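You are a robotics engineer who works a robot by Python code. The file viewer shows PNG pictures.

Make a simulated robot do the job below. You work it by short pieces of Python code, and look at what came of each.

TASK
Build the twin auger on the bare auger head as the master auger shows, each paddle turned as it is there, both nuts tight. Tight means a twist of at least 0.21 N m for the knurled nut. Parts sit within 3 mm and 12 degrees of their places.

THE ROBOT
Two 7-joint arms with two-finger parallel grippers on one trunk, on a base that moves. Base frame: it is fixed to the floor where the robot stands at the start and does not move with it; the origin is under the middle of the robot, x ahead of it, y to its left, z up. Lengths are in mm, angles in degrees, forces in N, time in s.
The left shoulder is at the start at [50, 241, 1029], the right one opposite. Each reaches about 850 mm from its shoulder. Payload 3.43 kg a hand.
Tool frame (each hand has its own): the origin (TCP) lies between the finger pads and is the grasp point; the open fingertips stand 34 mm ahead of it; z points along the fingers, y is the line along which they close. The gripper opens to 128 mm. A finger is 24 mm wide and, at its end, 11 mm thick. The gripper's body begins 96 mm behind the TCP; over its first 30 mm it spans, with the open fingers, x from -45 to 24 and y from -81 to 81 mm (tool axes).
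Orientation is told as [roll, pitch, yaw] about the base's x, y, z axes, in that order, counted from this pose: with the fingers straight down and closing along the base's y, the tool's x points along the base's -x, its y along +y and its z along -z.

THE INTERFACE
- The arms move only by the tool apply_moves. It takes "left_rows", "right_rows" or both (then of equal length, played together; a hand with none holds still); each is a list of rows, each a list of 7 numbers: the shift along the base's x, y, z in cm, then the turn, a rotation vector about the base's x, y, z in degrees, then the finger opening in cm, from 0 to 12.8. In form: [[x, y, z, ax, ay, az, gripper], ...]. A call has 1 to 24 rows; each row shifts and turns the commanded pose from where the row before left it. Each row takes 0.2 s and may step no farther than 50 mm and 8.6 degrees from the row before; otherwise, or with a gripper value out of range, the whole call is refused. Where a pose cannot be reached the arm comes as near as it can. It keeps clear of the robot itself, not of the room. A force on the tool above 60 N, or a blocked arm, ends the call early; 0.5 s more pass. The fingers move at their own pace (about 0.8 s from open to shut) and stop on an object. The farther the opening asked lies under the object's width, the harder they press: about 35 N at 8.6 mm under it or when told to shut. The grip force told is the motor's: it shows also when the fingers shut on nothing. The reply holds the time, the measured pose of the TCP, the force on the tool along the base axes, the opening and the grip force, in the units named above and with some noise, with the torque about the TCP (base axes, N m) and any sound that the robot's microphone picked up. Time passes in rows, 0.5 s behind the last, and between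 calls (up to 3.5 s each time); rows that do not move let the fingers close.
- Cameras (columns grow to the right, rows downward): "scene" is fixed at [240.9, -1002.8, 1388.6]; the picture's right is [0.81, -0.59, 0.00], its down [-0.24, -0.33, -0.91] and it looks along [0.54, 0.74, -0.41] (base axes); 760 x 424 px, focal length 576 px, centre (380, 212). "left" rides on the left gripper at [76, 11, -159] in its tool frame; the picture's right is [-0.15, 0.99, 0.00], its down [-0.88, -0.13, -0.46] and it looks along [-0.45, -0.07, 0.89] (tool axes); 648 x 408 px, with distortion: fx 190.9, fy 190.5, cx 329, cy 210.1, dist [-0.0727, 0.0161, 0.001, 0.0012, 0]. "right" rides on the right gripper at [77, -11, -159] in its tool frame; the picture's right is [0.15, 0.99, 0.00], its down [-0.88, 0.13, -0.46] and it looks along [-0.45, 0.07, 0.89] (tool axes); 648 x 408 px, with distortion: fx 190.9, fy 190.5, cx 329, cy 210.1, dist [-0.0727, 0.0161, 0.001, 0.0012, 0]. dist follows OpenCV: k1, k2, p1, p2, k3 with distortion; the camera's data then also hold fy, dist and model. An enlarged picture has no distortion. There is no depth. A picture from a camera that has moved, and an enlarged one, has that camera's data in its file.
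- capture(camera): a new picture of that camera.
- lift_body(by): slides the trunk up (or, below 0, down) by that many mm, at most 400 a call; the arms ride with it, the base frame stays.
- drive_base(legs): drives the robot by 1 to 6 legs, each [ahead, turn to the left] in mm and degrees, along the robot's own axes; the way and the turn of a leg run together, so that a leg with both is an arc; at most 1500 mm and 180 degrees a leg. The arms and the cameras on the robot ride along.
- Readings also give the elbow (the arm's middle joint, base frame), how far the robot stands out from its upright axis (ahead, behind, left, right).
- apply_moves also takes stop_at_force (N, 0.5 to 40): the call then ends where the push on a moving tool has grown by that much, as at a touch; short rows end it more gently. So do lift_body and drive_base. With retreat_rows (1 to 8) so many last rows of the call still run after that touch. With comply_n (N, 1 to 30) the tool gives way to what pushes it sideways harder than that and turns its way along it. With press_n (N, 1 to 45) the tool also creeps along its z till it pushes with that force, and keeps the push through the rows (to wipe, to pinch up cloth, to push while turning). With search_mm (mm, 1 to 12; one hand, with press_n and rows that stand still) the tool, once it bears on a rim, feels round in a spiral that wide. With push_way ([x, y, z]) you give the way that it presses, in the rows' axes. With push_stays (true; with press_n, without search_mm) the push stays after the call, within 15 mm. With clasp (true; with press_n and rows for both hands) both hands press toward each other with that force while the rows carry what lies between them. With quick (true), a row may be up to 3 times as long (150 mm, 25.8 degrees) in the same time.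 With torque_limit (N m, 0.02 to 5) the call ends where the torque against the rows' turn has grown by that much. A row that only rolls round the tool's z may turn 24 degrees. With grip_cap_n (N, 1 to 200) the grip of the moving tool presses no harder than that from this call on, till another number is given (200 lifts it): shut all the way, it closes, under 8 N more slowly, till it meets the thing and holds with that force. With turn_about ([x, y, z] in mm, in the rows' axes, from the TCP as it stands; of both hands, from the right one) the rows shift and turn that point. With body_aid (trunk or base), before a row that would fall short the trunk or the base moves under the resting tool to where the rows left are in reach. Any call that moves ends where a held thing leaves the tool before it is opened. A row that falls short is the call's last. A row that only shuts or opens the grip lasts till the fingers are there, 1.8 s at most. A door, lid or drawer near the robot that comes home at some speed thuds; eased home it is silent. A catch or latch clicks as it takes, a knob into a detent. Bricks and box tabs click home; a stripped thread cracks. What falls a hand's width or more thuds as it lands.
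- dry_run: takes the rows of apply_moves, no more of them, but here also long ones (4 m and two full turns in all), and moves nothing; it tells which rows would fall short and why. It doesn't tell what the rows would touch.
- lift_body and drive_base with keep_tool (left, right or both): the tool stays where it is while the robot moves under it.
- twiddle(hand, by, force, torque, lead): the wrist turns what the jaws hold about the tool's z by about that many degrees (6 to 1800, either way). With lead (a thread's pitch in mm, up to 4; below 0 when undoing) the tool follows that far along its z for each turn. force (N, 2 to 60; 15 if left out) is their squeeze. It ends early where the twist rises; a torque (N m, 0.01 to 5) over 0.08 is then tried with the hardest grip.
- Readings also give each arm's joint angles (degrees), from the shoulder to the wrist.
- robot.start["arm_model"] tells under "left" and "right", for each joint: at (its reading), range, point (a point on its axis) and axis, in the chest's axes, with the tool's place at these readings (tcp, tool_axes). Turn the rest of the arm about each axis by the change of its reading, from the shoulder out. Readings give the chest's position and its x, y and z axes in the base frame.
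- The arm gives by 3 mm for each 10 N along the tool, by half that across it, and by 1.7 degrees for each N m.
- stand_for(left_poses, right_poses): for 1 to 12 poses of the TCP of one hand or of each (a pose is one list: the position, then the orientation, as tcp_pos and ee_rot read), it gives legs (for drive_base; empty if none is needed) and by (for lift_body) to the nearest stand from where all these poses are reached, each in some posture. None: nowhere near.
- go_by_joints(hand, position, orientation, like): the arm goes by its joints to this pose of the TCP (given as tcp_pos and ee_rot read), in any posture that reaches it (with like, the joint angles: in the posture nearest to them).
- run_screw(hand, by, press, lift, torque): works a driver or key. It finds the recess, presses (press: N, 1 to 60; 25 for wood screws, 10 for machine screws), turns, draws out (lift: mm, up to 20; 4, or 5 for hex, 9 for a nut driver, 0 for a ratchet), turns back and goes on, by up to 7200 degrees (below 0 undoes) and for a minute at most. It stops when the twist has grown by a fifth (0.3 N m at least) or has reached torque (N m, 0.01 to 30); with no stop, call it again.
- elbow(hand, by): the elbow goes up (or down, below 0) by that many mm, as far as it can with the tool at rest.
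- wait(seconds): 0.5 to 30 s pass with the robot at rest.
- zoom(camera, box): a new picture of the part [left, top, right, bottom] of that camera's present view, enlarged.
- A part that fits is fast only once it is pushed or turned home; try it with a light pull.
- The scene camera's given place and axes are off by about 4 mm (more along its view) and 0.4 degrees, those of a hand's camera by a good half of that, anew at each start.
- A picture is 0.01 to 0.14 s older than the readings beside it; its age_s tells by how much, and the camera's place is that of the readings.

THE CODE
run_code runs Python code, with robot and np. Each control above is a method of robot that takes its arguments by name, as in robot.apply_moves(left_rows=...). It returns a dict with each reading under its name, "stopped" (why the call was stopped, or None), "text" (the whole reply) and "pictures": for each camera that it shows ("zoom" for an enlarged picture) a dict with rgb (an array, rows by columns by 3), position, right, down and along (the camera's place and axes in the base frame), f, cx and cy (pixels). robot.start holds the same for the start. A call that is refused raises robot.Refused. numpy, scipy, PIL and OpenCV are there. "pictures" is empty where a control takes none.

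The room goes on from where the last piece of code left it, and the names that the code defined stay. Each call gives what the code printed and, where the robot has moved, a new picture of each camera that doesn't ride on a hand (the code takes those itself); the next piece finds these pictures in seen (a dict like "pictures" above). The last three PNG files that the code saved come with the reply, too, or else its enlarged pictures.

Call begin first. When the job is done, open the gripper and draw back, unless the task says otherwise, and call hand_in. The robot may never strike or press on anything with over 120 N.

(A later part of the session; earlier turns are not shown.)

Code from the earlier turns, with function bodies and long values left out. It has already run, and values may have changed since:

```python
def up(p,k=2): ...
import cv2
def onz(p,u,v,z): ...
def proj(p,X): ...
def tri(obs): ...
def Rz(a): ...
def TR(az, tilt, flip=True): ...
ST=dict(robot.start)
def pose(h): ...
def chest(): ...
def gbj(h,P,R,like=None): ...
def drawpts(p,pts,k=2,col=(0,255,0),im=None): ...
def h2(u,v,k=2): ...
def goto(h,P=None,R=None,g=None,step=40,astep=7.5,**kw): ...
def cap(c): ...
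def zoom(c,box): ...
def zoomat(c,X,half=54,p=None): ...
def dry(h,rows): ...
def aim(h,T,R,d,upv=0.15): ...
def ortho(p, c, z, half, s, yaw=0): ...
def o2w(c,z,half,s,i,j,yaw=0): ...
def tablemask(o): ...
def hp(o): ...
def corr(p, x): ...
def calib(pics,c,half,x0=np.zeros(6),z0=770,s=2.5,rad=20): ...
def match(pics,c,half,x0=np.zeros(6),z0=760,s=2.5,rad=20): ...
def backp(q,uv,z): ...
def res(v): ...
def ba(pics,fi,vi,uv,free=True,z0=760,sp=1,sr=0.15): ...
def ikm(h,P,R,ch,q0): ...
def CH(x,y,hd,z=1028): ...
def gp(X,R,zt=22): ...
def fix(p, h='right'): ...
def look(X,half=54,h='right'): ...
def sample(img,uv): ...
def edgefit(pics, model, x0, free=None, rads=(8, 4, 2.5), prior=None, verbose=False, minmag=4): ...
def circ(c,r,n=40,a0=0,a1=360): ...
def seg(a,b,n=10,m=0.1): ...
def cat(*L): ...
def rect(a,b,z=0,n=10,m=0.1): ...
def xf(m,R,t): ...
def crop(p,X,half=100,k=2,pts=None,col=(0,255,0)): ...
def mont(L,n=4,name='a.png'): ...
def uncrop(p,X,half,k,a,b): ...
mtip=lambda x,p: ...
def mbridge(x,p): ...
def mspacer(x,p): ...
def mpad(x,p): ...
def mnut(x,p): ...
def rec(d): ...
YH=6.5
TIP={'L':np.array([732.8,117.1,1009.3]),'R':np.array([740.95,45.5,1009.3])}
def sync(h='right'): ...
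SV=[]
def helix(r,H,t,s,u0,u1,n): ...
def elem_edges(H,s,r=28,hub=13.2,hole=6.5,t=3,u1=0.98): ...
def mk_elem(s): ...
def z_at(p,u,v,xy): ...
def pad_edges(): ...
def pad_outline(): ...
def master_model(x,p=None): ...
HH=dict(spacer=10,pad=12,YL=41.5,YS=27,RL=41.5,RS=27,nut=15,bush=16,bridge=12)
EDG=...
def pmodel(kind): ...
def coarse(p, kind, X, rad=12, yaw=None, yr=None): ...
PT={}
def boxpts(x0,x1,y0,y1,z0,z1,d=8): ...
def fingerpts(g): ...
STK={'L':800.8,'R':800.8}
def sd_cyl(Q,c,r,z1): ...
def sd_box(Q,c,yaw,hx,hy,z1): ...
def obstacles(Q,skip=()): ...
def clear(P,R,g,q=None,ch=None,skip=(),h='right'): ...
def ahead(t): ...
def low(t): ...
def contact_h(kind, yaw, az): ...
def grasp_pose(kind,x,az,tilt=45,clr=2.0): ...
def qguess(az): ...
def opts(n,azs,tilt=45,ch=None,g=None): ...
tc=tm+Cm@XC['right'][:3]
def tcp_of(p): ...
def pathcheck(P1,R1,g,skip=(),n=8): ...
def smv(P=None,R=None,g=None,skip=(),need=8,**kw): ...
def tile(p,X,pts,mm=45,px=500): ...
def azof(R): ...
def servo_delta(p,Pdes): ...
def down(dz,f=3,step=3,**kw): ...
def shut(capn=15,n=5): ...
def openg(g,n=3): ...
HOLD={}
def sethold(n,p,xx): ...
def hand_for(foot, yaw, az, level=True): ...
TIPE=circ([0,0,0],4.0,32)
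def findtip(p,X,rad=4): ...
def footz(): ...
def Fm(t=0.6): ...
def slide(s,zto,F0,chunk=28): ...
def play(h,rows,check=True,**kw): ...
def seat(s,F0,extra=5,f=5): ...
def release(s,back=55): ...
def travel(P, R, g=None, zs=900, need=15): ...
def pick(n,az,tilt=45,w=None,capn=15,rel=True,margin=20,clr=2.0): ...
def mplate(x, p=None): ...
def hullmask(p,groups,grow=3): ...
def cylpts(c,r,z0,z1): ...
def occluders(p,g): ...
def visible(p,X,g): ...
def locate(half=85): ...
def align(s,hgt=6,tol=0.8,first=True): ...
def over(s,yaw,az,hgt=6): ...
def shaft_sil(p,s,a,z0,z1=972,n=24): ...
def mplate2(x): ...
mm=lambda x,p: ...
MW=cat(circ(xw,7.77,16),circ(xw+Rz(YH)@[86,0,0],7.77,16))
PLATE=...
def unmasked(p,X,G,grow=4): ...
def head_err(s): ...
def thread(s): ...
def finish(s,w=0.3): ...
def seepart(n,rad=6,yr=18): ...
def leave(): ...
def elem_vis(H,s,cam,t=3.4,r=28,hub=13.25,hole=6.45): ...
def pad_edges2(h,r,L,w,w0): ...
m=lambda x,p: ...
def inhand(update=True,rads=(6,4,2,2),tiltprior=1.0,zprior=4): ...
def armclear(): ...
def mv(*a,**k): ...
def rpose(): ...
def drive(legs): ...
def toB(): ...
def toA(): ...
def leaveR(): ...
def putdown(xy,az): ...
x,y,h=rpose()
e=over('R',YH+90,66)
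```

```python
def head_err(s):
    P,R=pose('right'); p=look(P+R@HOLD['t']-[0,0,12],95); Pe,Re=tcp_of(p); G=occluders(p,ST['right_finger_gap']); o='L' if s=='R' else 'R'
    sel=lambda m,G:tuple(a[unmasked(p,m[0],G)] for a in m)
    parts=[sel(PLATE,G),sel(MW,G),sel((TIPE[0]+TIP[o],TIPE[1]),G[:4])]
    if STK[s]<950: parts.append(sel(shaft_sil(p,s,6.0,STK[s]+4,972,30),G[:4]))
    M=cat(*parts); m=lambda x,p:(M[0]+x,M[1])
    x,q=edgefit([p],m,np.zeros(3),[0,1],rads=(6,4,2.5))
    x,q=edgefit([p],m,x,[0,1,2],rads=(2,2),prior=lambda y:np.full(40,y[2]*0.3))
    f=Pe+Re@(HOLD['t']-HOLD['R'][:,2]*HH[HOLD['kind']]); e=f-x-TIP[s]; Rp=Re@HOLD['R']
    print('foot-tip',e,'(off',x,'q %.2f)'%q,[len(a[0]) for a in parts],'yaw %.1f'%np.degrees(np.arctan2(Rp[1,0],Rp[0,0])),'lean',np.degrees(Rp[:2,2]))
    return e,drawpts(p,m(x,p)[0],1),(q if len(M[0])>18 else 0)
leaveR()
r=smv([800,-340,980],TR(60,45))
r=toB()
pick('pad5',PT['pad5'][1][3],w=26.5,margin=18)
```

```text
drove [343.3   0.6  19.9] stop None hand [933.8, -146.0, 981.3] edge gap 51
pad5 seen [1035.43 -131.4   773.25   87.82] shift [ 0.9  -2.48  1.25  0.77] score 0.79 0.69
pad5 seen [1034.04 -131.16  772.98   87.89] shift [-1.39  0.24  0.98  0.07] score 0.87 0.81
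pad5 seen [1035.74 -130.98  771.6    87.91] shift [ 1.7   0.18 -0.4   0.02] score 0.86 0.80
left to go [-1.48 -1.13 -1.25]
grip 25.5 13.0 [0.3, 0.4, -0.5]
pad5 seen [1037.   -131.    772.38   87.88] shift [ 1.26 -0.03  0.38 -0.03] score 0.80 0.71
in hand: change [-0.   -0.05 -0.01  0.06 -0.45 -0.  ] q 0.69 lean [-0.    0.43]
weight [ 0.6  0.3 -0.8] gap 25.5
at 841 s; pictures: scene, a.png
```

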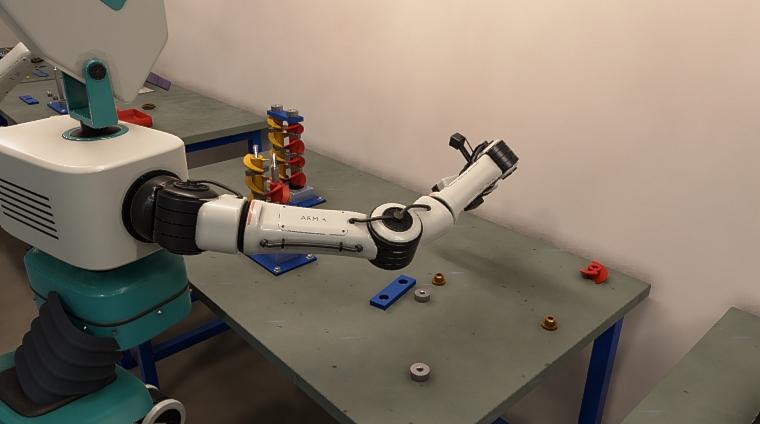

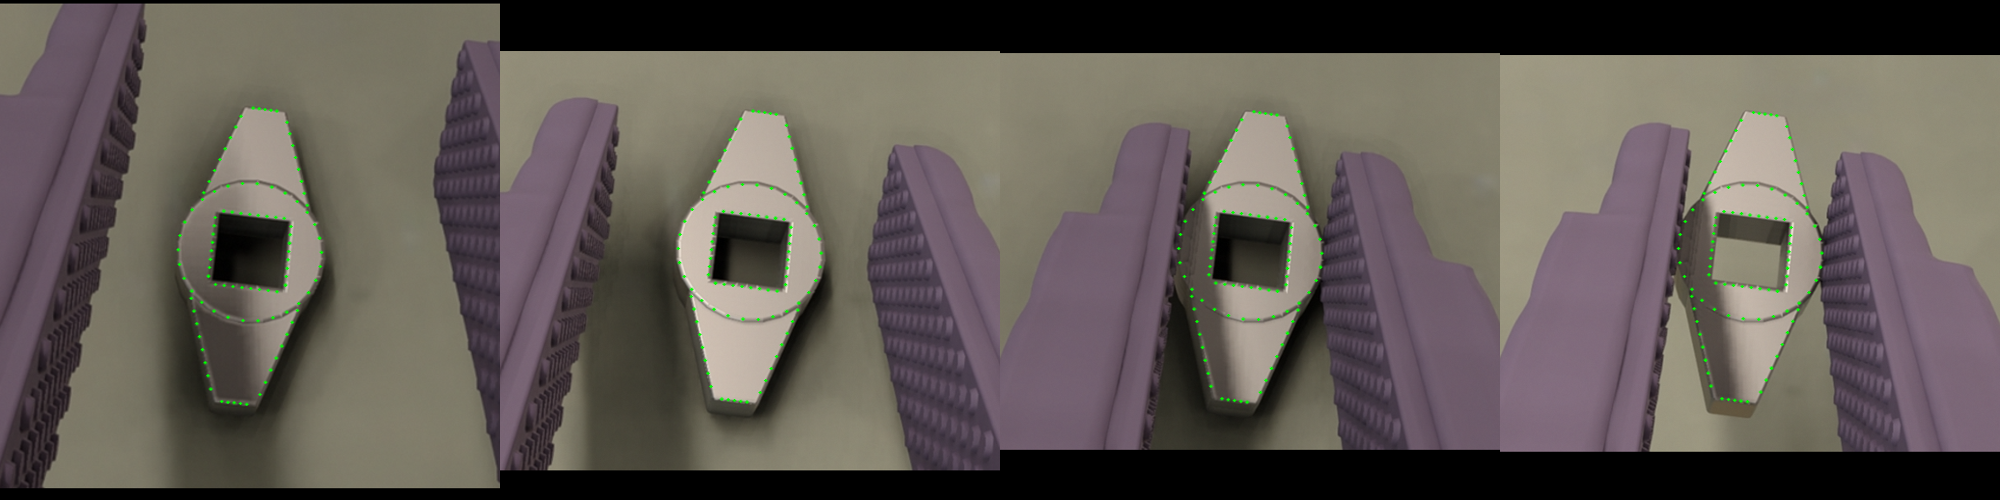

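```python
r=smv([880,-60,980],TR(96,45))
e=over('R',YH+90,96)
if np.linalg.norm(e[:2])<1.3 and thread('R'): finish('R',0.9)
print(STK)
```

```text
place az 96.3 rpy [ -0.02  45.43 -83.75]
clear at the seat (29, 'stackL')
in hand: change [ 0.04  0.03  0.03  0.   -0.    0.  ] q 0.81 lean [-0.22  0.09]
q [ 91.  54. -49. 116. -63.  82.  -6.]
foot-tip [-0.53  0.25 18.88] (off [-0.02  0.67  0.34] q 0.74) [1, 32, 32, 0] yaw 96.6 lean [-0.2   0.11]
foot-tip [-0.5  -1.08  5.72] (off [0.1  0.23 0.31] q 0.81) [0, 27, 32, 0] yaw 96.6 lean [-0.18  0.1 ]
foot-tip [ 0.38 -0.55  6.16] (off [0.57 0.84 0.16] q 0.83) [0, 32, 32, 0] yaw 96.7 lean [-0.08  0.06]
foot-tip [ 0.73 -0.59 -9.32] (off [ 0.58 -0.46  0.16] q 0.74) [0, 23, 16, 0] yaw 96.7 lean [-0.17  0.13]
foot-tip [ -1.26   0.71 -25.78] (off [0.54 0.72 0.02] q 0.94) [0, 16, 0, 0] yaw 96.6 lean [-0.19  0.09]
  foot 950.0 F [ 0.   0.1 -0.7] T [ 0.   -0.02  0.02] gap 25.5 
seat: foot 944.0 expected 944.0 F [ 0.5 -1.4  0.7] stop
in hand: change [ 0.01  0.04  0.03 -0.03  0.07  0.03] q 0.75 lean [-0.16 -0.01]
foot by readings 943.9
opened 34.6 [-0.7, 0.2, 0.0]
{'L': 982.0, 'R': 956.0}
at 865 s; pictures: scene, b.png, c.png
```

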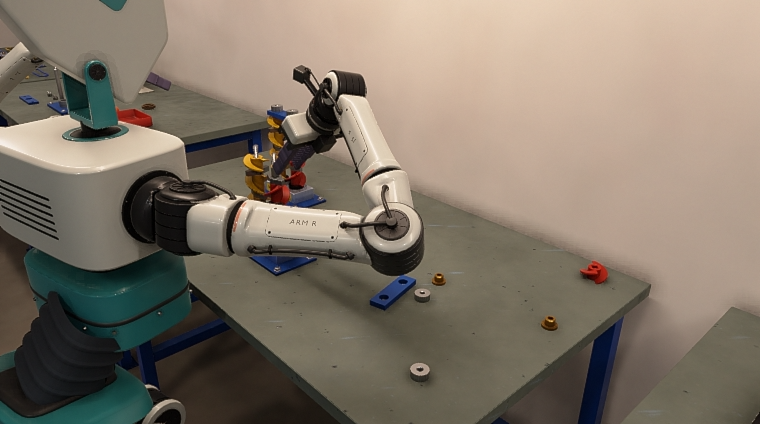

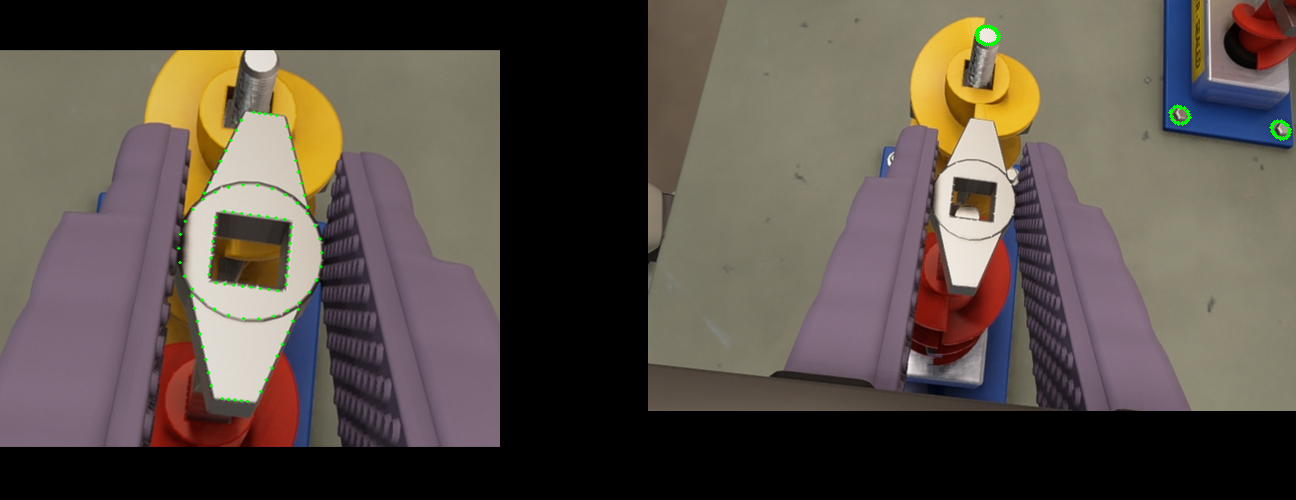

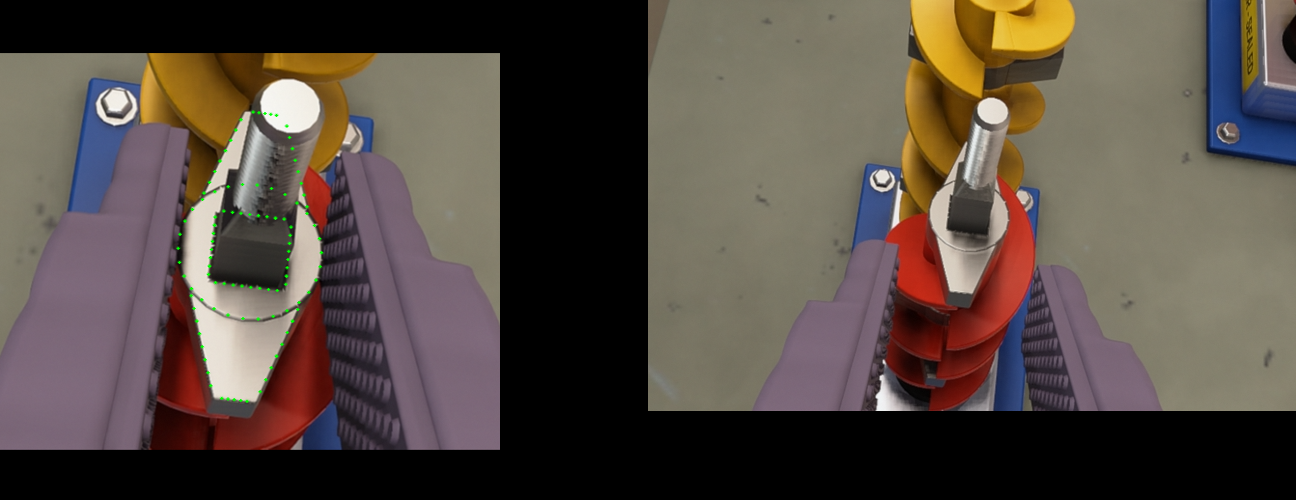

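```python
leaveR()
x,y,h=rpose(); Pq=np.array([x,y,0])+Rz(h)@[470,-400,0]+[0,0,1100]
r=smv(Pq,TR(50,45))
r=drive([[-100,0],[0,45-h],[-180,0]])
x,y,h=rpose(); hd=np.degrees(np.arctan2(-160-y,360-x)); d=np.hypot(-160-y,360-x); print(hd,d)
r=drive([[0,hd-h],[d-60,0]])
up(cap('left')).save('a.png')
```

```text
drove [ 122.6 -159.2   44.9] stop None hand [738.4, -106.6, 1100.0] edge gap 288
-0.1930768749262078 237.40134793214634
drove [ 297.2 -159.7   -1. ] stop None hand [763.9, -566.1, 1100.5] edge gap 115
at 876 s; pictures: scene, a.png
```

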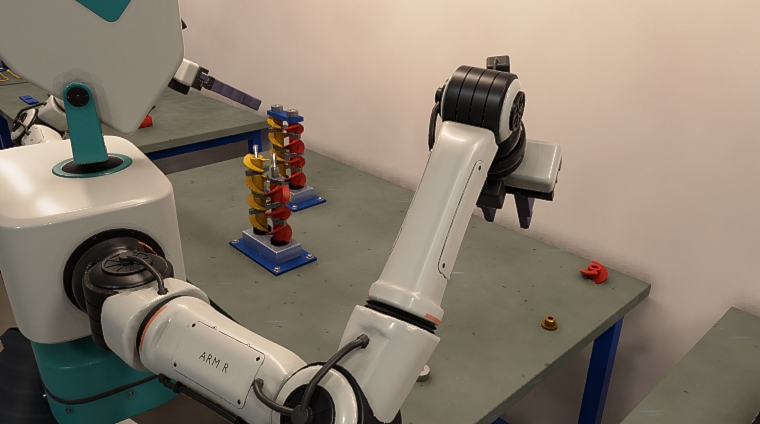

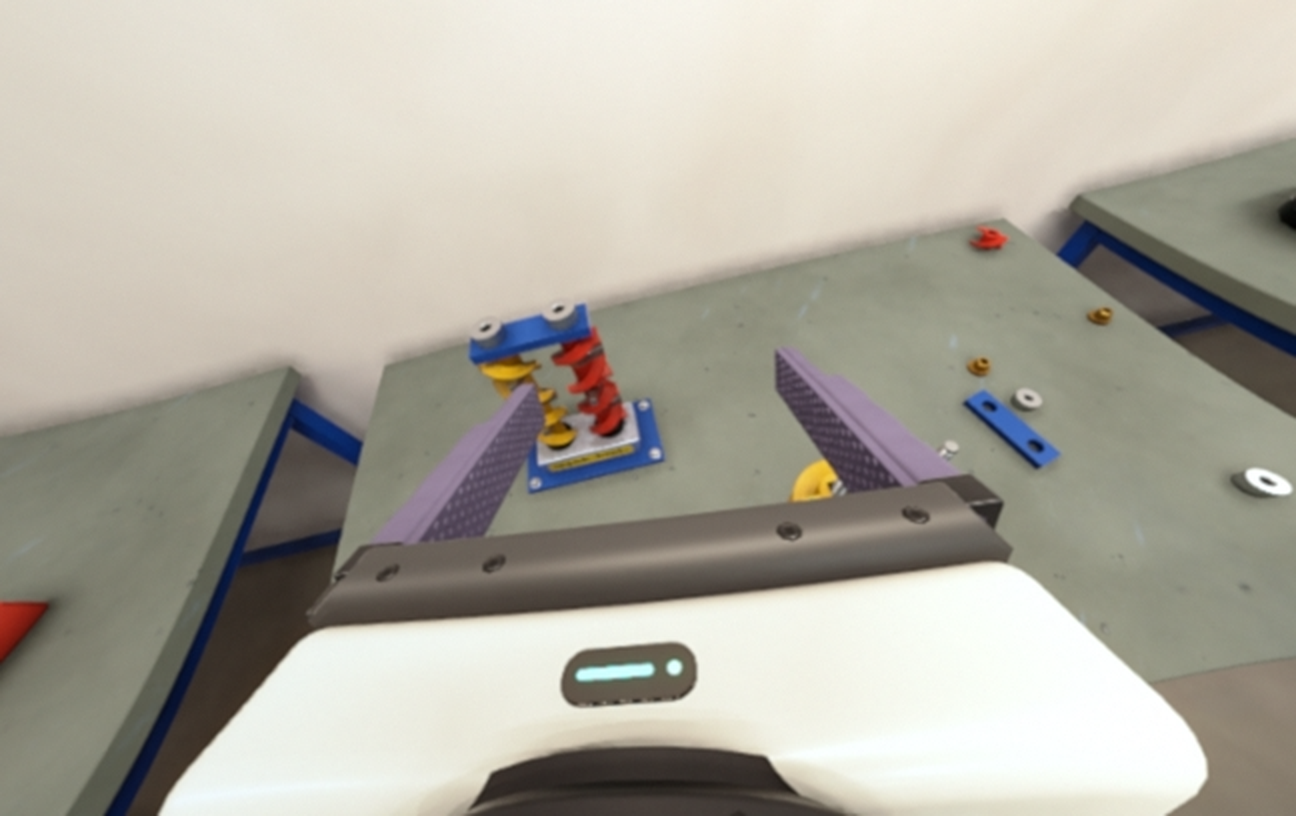

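```python
x,y,h=rpose(); r=drive([[65,0],[0,20-h]])
for t in (45,50,55): opts('redS2',[10,15,20,25],t)
for az in (52,57,62):
  for t in (50,55):
    P,R=grasp_pose('RS',np.r_[TIP['R'][:2],982,96.5],az,t); print(az,t,clear(P,R,69,skip=['shaftR','stackR','block']),ikm('right',P,R,chest(),qguess(az-20))[1],contact_h('RS',96.5,az))
```

```text
drove [ 361.8 -161.8   19.3] stop None hand [938.9, -381.2, 1100.0] edge gap 51
redS2 az 10 tilt 45 margin 38 [ 83  46 -92  40 -92  37   6] (91, 'bush2')
redS2 az 15 tilt 45 margin 35 [ 83  46 -91  37 -82  38  -8] (92, 'bush2')
redS2 az 20 tilt 45 margin 29 [ 82  44 -88  31 -74  40 -23] (91, 'bush2')
redS2 az 25 tilt 45 margin 18 [ 82  40 -87  20 -64  45 -39] (90, 'bush2')
redS2 az 10 tilt 50 margin 46 [ 83  51 -95  48 -97  30  14] (77, 'bush2')
redS2 az 15 tilt 50 margin 43 [ 82  50 -93  45 -85  30  -3] (77, 'bush2')
redS2 az 20 tilt 50 margin 38 [ 81  50 -91  40 -73  32 -20] (77, 'bush2')
redS2 az 25 tilt 50 margin 31 [ 80  47 -88  33 -62  36 -36] (75, 'bush2')
redS2 az 10 tilt 55 margin 50 [  82   54  -97   54 -107   23   25] (61, 'bush2')
redS2 az 15 tilt 55 margin 49 [ 81  54 -96  51 -89  21   3] (62, 'bush2')
redS2 az 20 tilt 55 margin 44 [ 80  53 -93  46 -70  23 -20] (62, 'bush2')
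redS2 az 25 tilt 55 margin 38 [ 78  51 -90  40 -55  28 -39] (60, 'bush2')
52 50 (8, 'stackL') 17.881954241316862 7.31388888888889
52 55 (10, 'stackL') 13.553723227357324 7.31388888888889
57 50 (12, 'stackL') 17.426018760420305 7.952777777777779
57 55 (14, 'stackL') 13.040100306006906 7.952777777777779
62 50 (16, 'stackL') 17.48838214985986 8.591666666666667
62 55 (18, 'stackL') 13.110283921155087 8.591666666666667
at 878 s; pictures: scene
```

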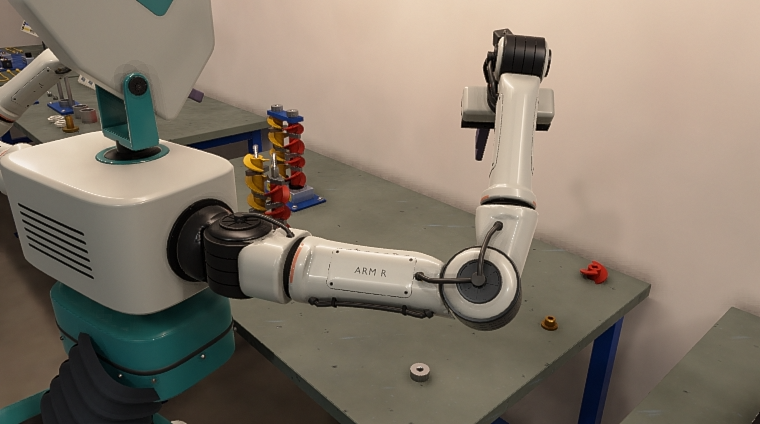

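```python
print(onz(SV[2],*h2(774,252),760),onz(SV[2],*h2(560,247),760))
r=smv([1100,-420,950],TR(22,50))
pick('redS2',22,tilt=50,margin=16,clr=1.5)
```

```text
[1323.83 -505.73  760.  ] [1293.92 -231.68  760.  ]
redS2 seen [1245.84 -417.28  788.26   46.89] shift [-0.   -2.07  2.26 -7.26] score 0.74 0.72
redS2 seen [1245.97 -416.84  787.59   46.8 ] shift [ 0.13  0.45  1.59 -0.09] score 0.77 0.69
redS2 seen [1246.24 -416.7   787.33   46.9 ] shift [0.27 0.14 1.33 0.09] score 0.77 0.71
left to go [-0.17  0.65  0.78]
grip 55.1 14.4 [0.0, -0.3, -0.5]
redS2 seen [1245.89 -417.16  788.19   46.92] shift [-0.35 -0.47  2.19  0.02] score 0.75 0.62
in hand: change [ 0.88  0.05 -1.51 -0.61  0.29  0.4 ] q 0.74 lean [-0.4   0.34]
weight [-0.6  0.5 -1.1] gap 55.1
at 891 s; pictures: scene, a.png
```

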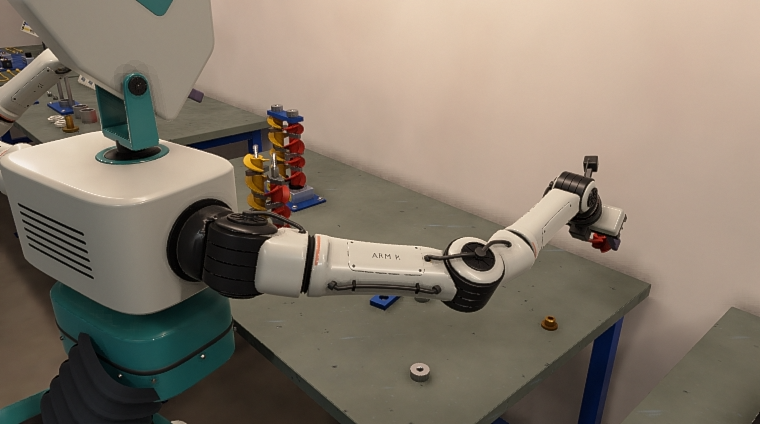

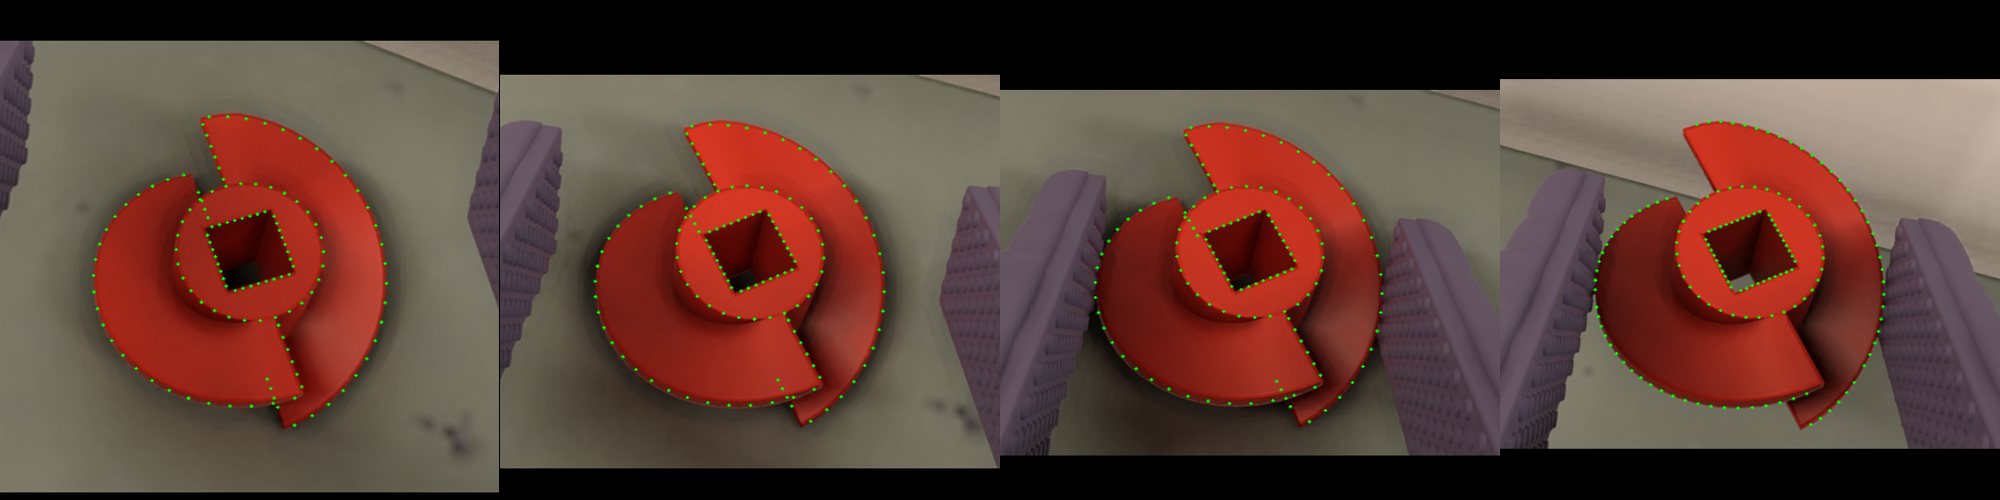

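```python
r=smv([1000,-230,1000],TR(55,50))
r=drive([[-50,0]])
r=smv([850,-120,1000],TR(65,50))
e=over('R',YH+90,65)
if np.linalg.norm(e[:2])<1.3 and thread('R'): finish('R')
print(STK)
```

```text
drove [ 313.4 -178.4   19.3] stop None hand [952.4, -246.2, 999.9] edge gap 101
place az 64.7 rpy [  -0.68   49.66 -115.83]
clear at the seat (18, 'stackL')
in hand: change [ 0.    0.06 -0.   -0.07  0.07  0.09] q 0.66 lean [-0.24 -0.09]
q [  95.   20.  -59.  110. -108.   83.   43.]
foot-tip [-1.11 -0.91 19.62] (off [0.12 0.22 0.02] q 0.84) [0, 32, 32] yaw 96.8 lean [0.09 0.27]
foot-tip [-0.01 -0.33  7.65] (off [ 0.33 -0.51  0.11] q 0.91) [0, 32, 32] yaw 96.7 lean [0.04 0.17]
foot-tip [ 0.26 -0.06 -6.64] (off [ 0.55 -0.44 -0.14] q 0.91) [1, 32, 32] yaw 96.8 lean [0.08 0.26]
foot-tip [  0.13   0.95 -23.81] (off [-0.95 -0.86 -0.06] q 0.81) [3, 32, 19] yaw 96.7 lean [0.07 0.3 ]
  foot 962.0 F [-0.8  1.7  0. ] T [0.03 0.03 0.03] gap 55.1 
seat: foot 956.2 expected 956.0 F [-0.4  1.   0.1] stop
in hand: change [-0.16 -0.16  0.46  1.79  0.38  0.05] q 0.72 lean [-0.34 -0.31]
foot by readings 956.7
opened 64.2 [-0.4, 0.5, -0.4]
{'L': 982.0, 'R': 982.0}
at 917 s; pictures: scene, b.png, c.png
```

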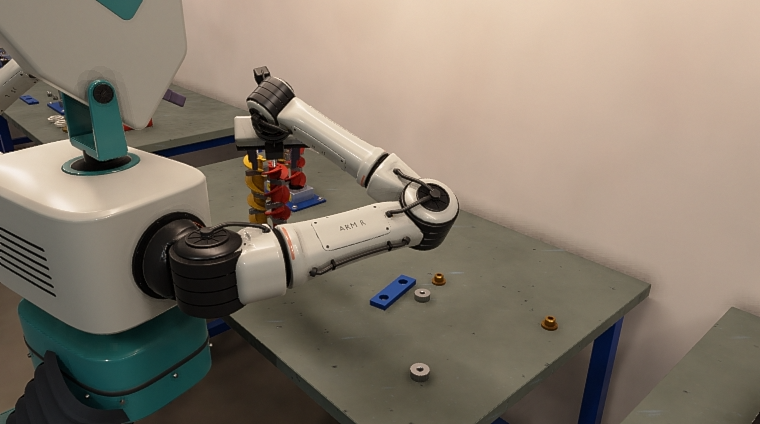

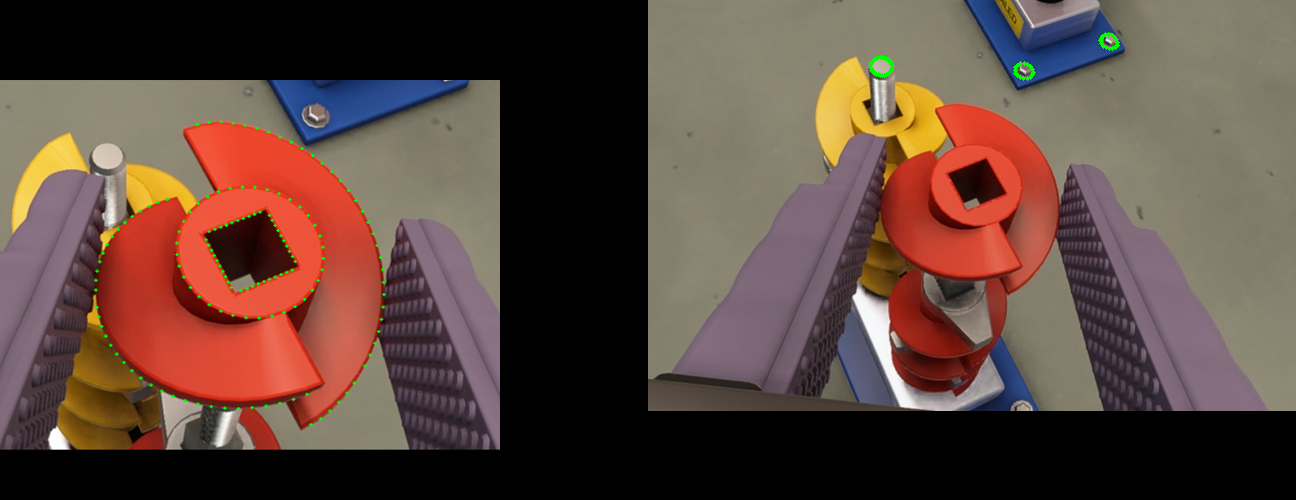

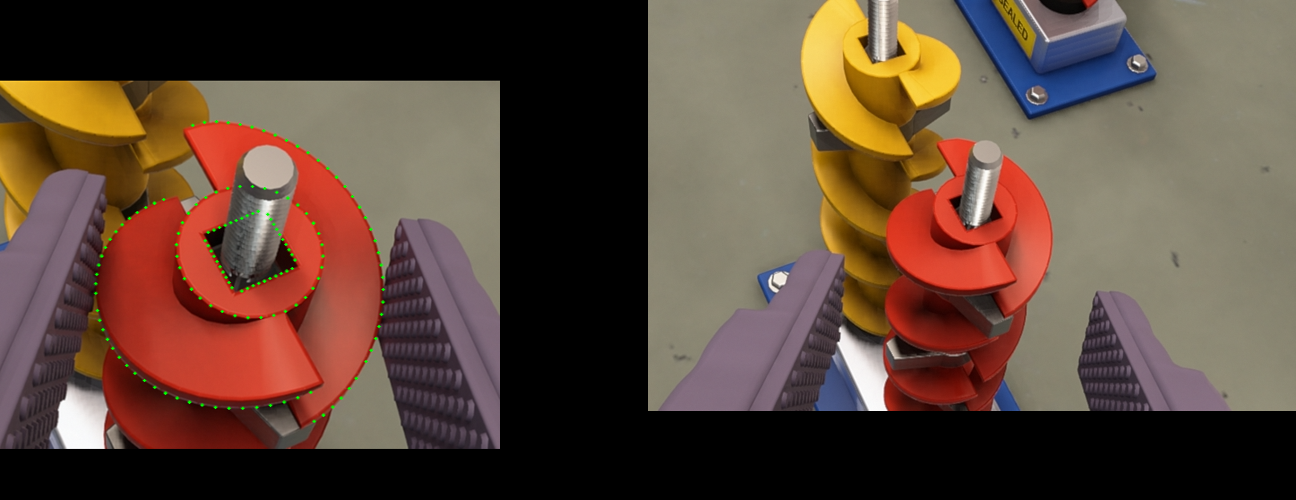

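```python
leaveR()
r=smv([900,-250,960],TR(40,45))
BV=[]
for az,tilt,d in ((60,55,210),(10,55,210),(30,25,230)):
    R=TR(az,tilt); X=PT['bush1'][1][:3]; P=aim('right',X,R,d+30,0.1); r=smv(P,R,g=60); BV.append(look(X-[0,0,8])); print(P)
mont([tile(p,X-[0,0,8],None,28,560) for p in BV],3,'a.png')
up(zoom('scene',[205,95,385,275])).save('b.png')
```

```text
[ 934.39 -278.31  820.55]
[ 915.41 -242.8   820.55]
[ 942.09 -244.07  858.14]
at 927 s; pictures: scene, a.png, b.png
```

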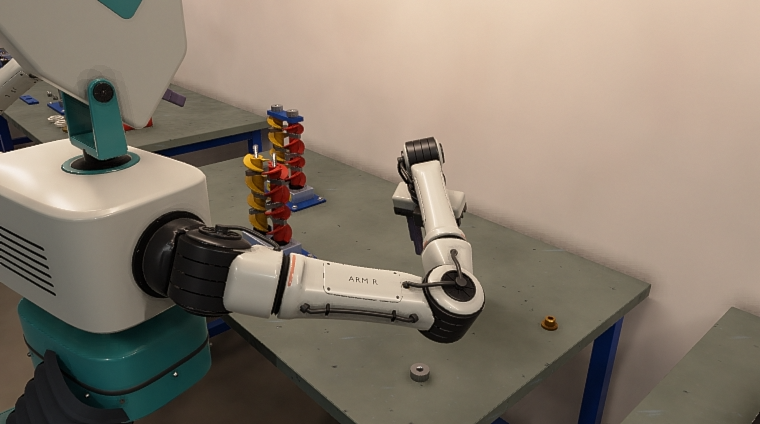

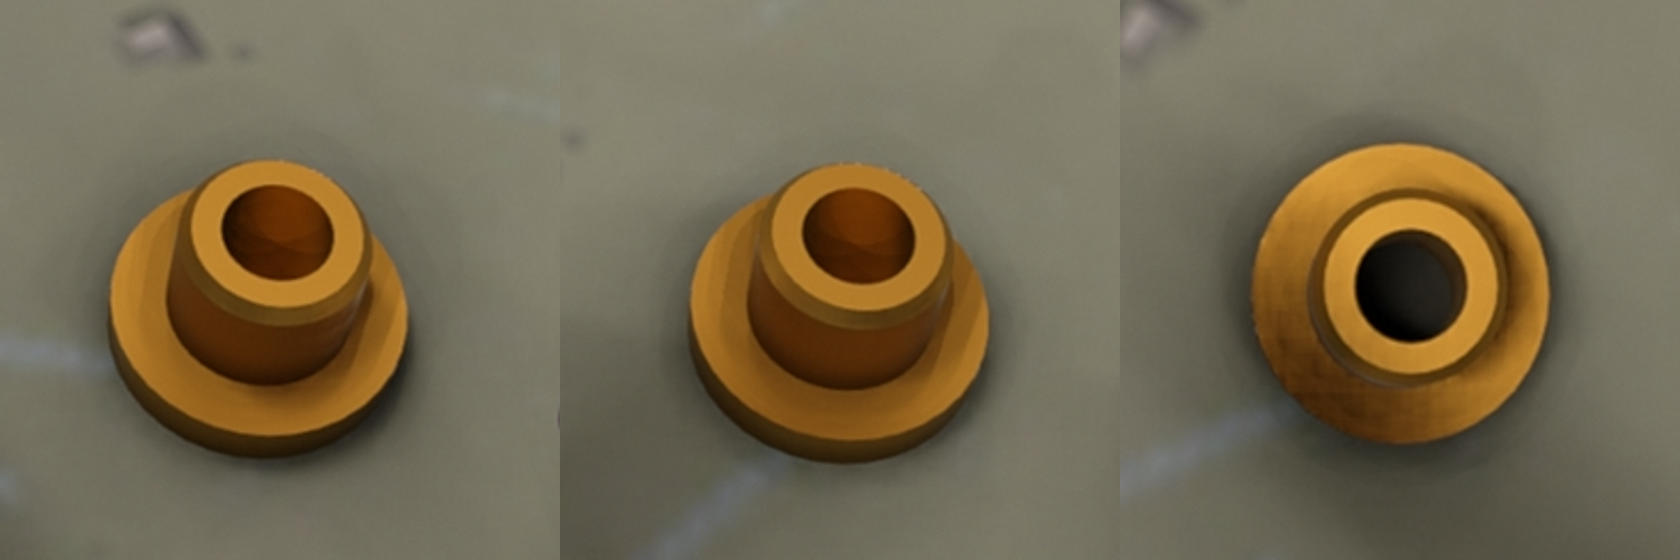

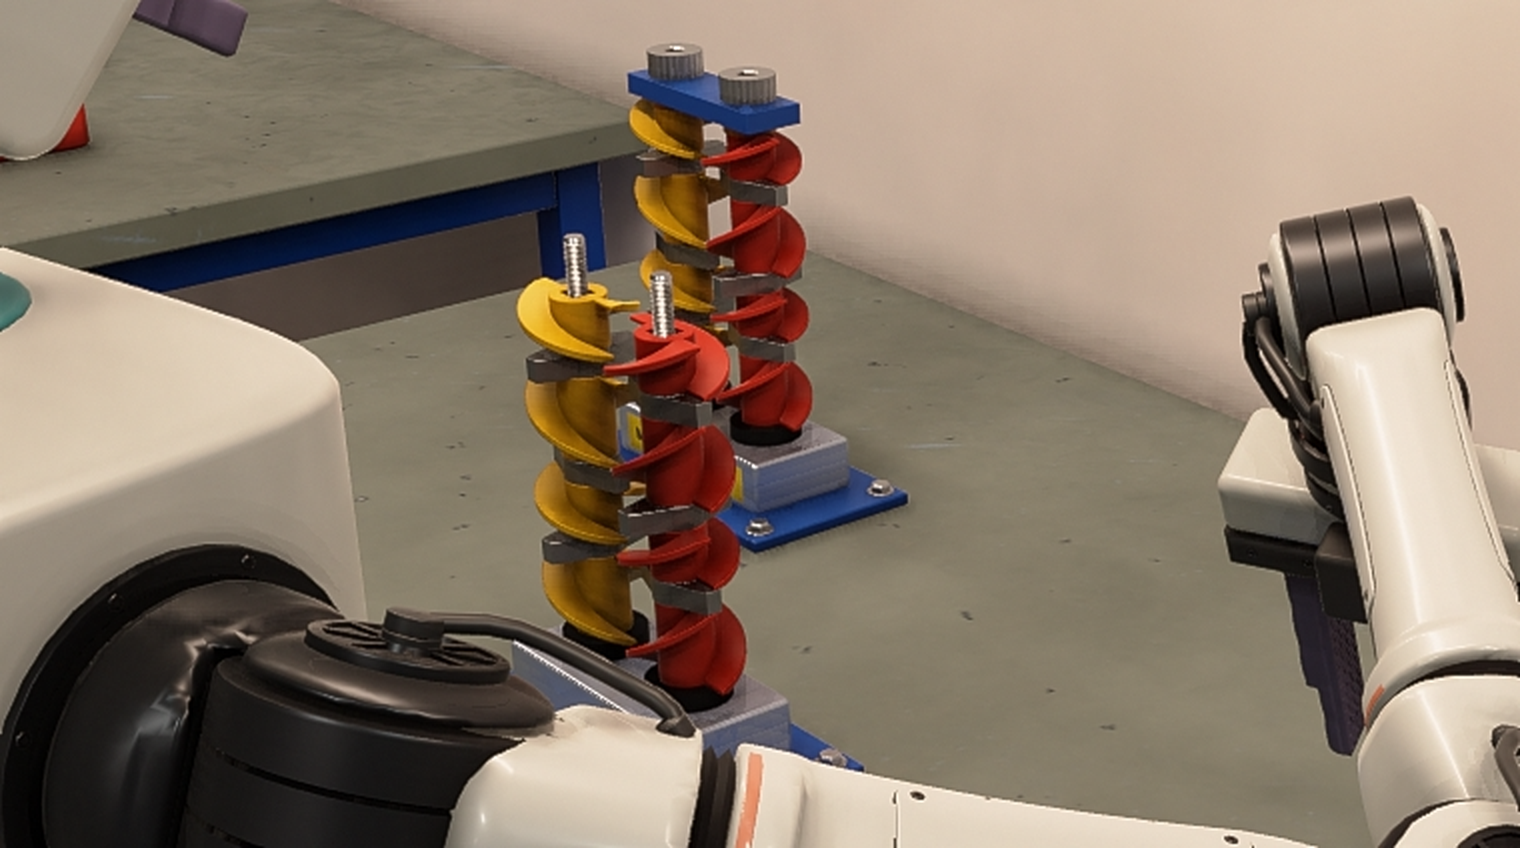

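```python
def arc_to(c,r,p,n,span,away=False):
    a=np.degrees(np.arctan2(p['position'][1]-c[1],p['position'][0]-c[0]))+(180 if away else 0); return circ(c,r,n,a-span,a+span)
def mbush(x,p):
    c=x[:3]; L=[circ(c,x[3],30),circ(c,x[4],36)]
    L.append(arc_to(np.r_[c[:2],x[6]],x[5],p,30,110))
    if p is not BV[2]: L+=[arc_to(np.r_[c[:2],x[6]],x[7],p,16,70),arc_to(np.r_[c[:2],x[8]],x[5],p,16,50)]
    return cat(*L)
obs=[uncrop(p,X-[0,0,8],int(28*p['f']/((X-[0,0,8]-p['position'])@p['along'])),280/int(28*p['f']/((X-[0,0,8]-p['position'])@p['along'])),a,b) for p,(a,b) in zip(BV,((277,232),(299,235),(291,285)))]
c0,e_=tri(obs); print(c0,e_)
for p,o in zip(BV,obs):
    c1=onz(*o,778); x,q=edgefit([p],mbush,np.r_[c1,5.4,8.3,15,765,9.6,760],[0,1,3,4,5,6,7,8] if p is not BV[2] else [0,1,3,4,5],rads=(6,4,2,2)); print(x,q)
    if p is BV[0]: xbu=x
mont([tile(BV[0],xbu[:3],mbush(xbu,BV[0])[0],28,700)])
```

```text
[ 961.66 -240.77  778.21] [0.9, 0.2, 0.7]
[ 960.97 -240.37  778.      5.43    8.3    15.02  764.95    9.46  760.03] 1.0
[ 961.84 -240.87  778.      5.45    8.32   15.04  764.88    9.48  759.96] 1.0
[ 962.3  -241.05  778.      5.42    8.33   15.06  765.      9.6   760.  ] 0.9895833333333334
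at 927 s; pictures: a.png
```

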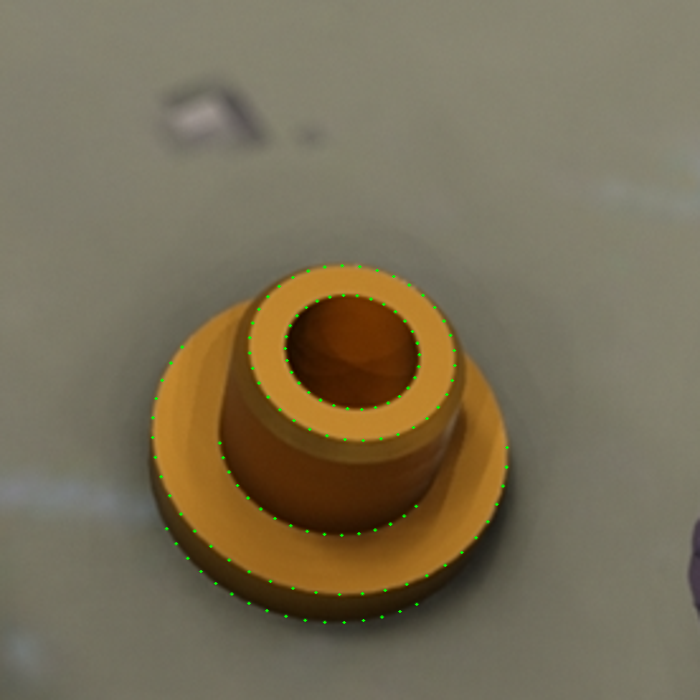

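```python
HH['bush']=18
for n in ('bush1','bush2'): PT[n][1][2]=778
PT['bush1'][1][:2]=[961.7,-240.8]
EDG['bush']=cat(circ([0,0,0],5.43,30),circ([0,0,0],8.31,36),circ([0,0,-13],15.03,36))
for t in (20,22,24,26): print(t,(TR(0,t)@tc)[0]-ahead(t))
pick('bush1',50,tilt=24,w=19,margin=20,clr=6.8,capn=12)
```

```text
20 15.916809701007358
22 8.759021491206447
24 1.5905617629423165
26 -5.57983581982269
bush1 seen [ 963.16 -239.65  777.89    0.  ] shift [ 1.46  1.15 -0.11  0.  ] score 0.66 0.96
bush1 seen [ 962.04 -240.62  777.3     0.  ] shift [-1.13 -0.96 -0.7   0.  ] score 0.82 0.99
bush1 seen [ 962.91 -240.21  777.72    0.  ] shift [ 0.88  0.41 -0.28  0.  ] score 0.86 1.00
left to go [ 1.04 -0.68  0.05]
grip 16.9 10.7 [0.2, -0.2, -0.4]
bush1 seen [ 960.93 -240.64  778.17    0.  ] shift [-1.98 -0.44  0.17  0.  ] score 0.64 0.81
in hand: change [ 0.06  0.02 -0.03  0.    0.08  0.11] q 0.78 lean [-0.16 -0.03]
weight [-0.5 -0.1 -0.5] gap 16.9
at 939 s; pictures: scene, a.png
```

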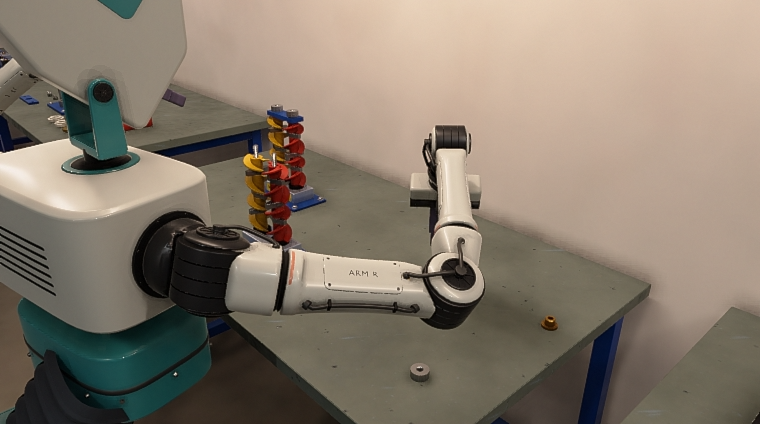

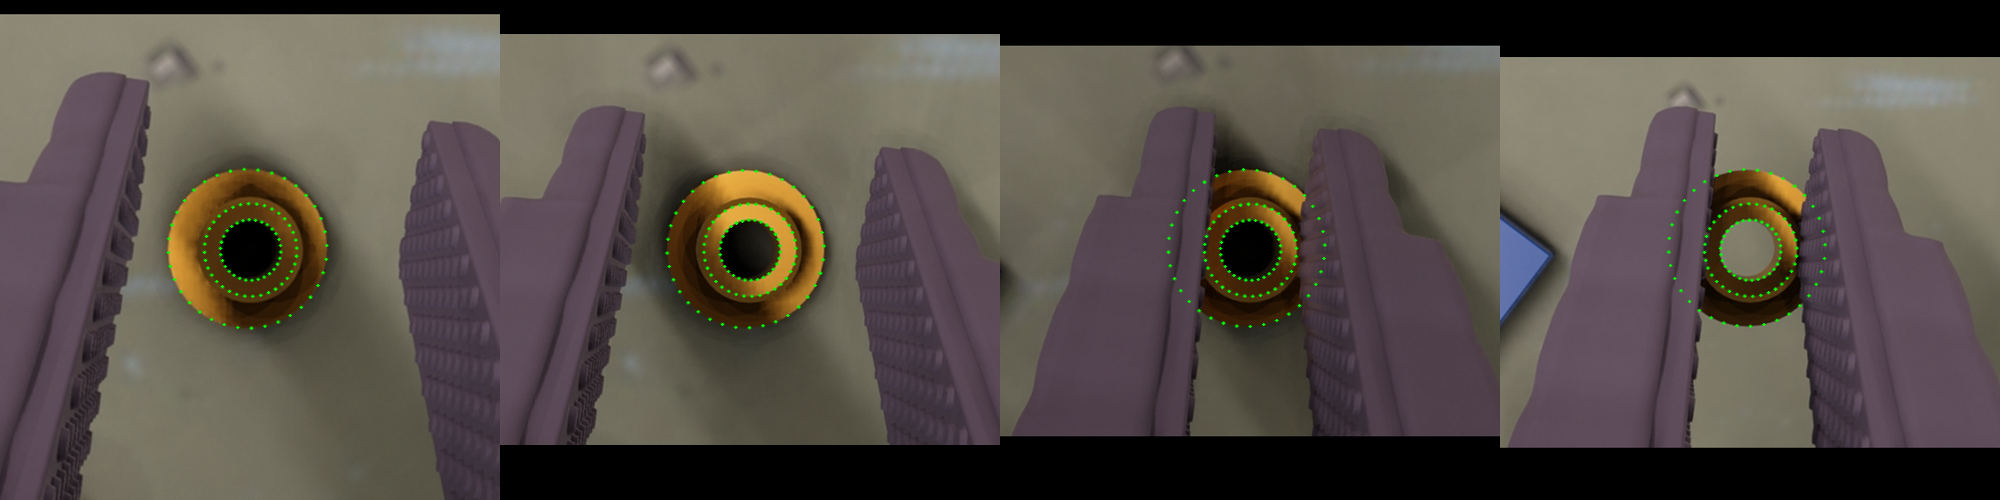

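```python
def bore_err(s,rb=5.4):
    P,R=pose('right'); p=look(P+R@HOLD['t']); Pe,Re=tcp_of(p); top=Pe+Re@HOLD['t']; f=top-Re@HOLD['R'][:,2]*HH[HOLD['kind']]
    x=TIP[s].copy(); best=None
    # brute force over the tip's place, counting only outline points that show through the bore
    im=cv2.GaussianBlur(p['rgb'].astype(np.float32),(0,0),0.8); rad=TIPE[0]/4.0
    def vis(X):
        ok=np.ones(len(X),bool); c=np.array(p['position'])
        for cc in (top,f):
            Q=X+(c-X)*((cc[2]-X[:,2])/(c[2]-X[:,2]))[:,None]; ok&=(np.linalg.norm(Q[:,:2]-cc[:2],axis=1)<rb-0.35)|(X[:,2]>cc[2])
        return ok
    for dx in np.arange(-3,3.01,0.2):
        for dy in np.arange(-3,3.01,0.2):
            X=TIPE[0]+x+[dx,dy,0]; v=vis(X)
            if v.sum()<10: continue
            g=sample(im,proj(p,X[v]-0.25*rad[v])).mean(1)-sample(im,proj(p,X[v]+0.25*rad[v])).mean(1); sc=abs((g/(abs(g)+8)).sum())/(v.sum()+6)
            if best is None or sc>best[0]: best=(sc,x+[dx,dy,0],v)
    sc,x,v=best; m=lambda y,p:(TIPE[0][v]+y,TIPE[1][v])
    x,q=edgefit([p],m,x,[0,1],rads=(1.5,1.5),minmag=2); e=f-x
    print('bore: foot-tip',e,'tip off',(x-TIP[s])[:2],'score %.2f q %.2f n %d'%(sc,q,v.sum()))
    return e,tile(p,x,np.vstack([m(x,p)[0],circ(top,rb,30)[0]]),14,400),min(q,sc*2)
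r=smv([880,-110,960])
P,R=hand_for(TIP['L']+[0,0,40],0,50); travel(P,R); p,t0=inhand(); P,R=hand_for(TIP['L']+[0,0,8],0,50); r=smv(P,R,step=8,need=5); print(np.round(r['right_joint angles']))
e,t1,q=head_err('L'); e,t2,q=bore_err('L'); mont([t0,t1,t2],3)
```

```text
in hand: change [ 0.02 -0.05  0.05  0.   -0.04  0.37] q 0.80 lean [-0.36  0.4 ]
[113.  -9. -71.  60. -93.  96.  42.]
foot-tip [-1.27  0.65  8.56] (off [ 0.78 -1.02  0.04] q 0.67) [64, 0, 0] yaw -0.0 lean [-0.01  0.06]
bore: foot-tip [-1.14 -0.33  8.6 ] tip off [ 0.65 -0.03] score 0.77 q 0.97 n 32
at 947 s; pictures: scene, a.png
```

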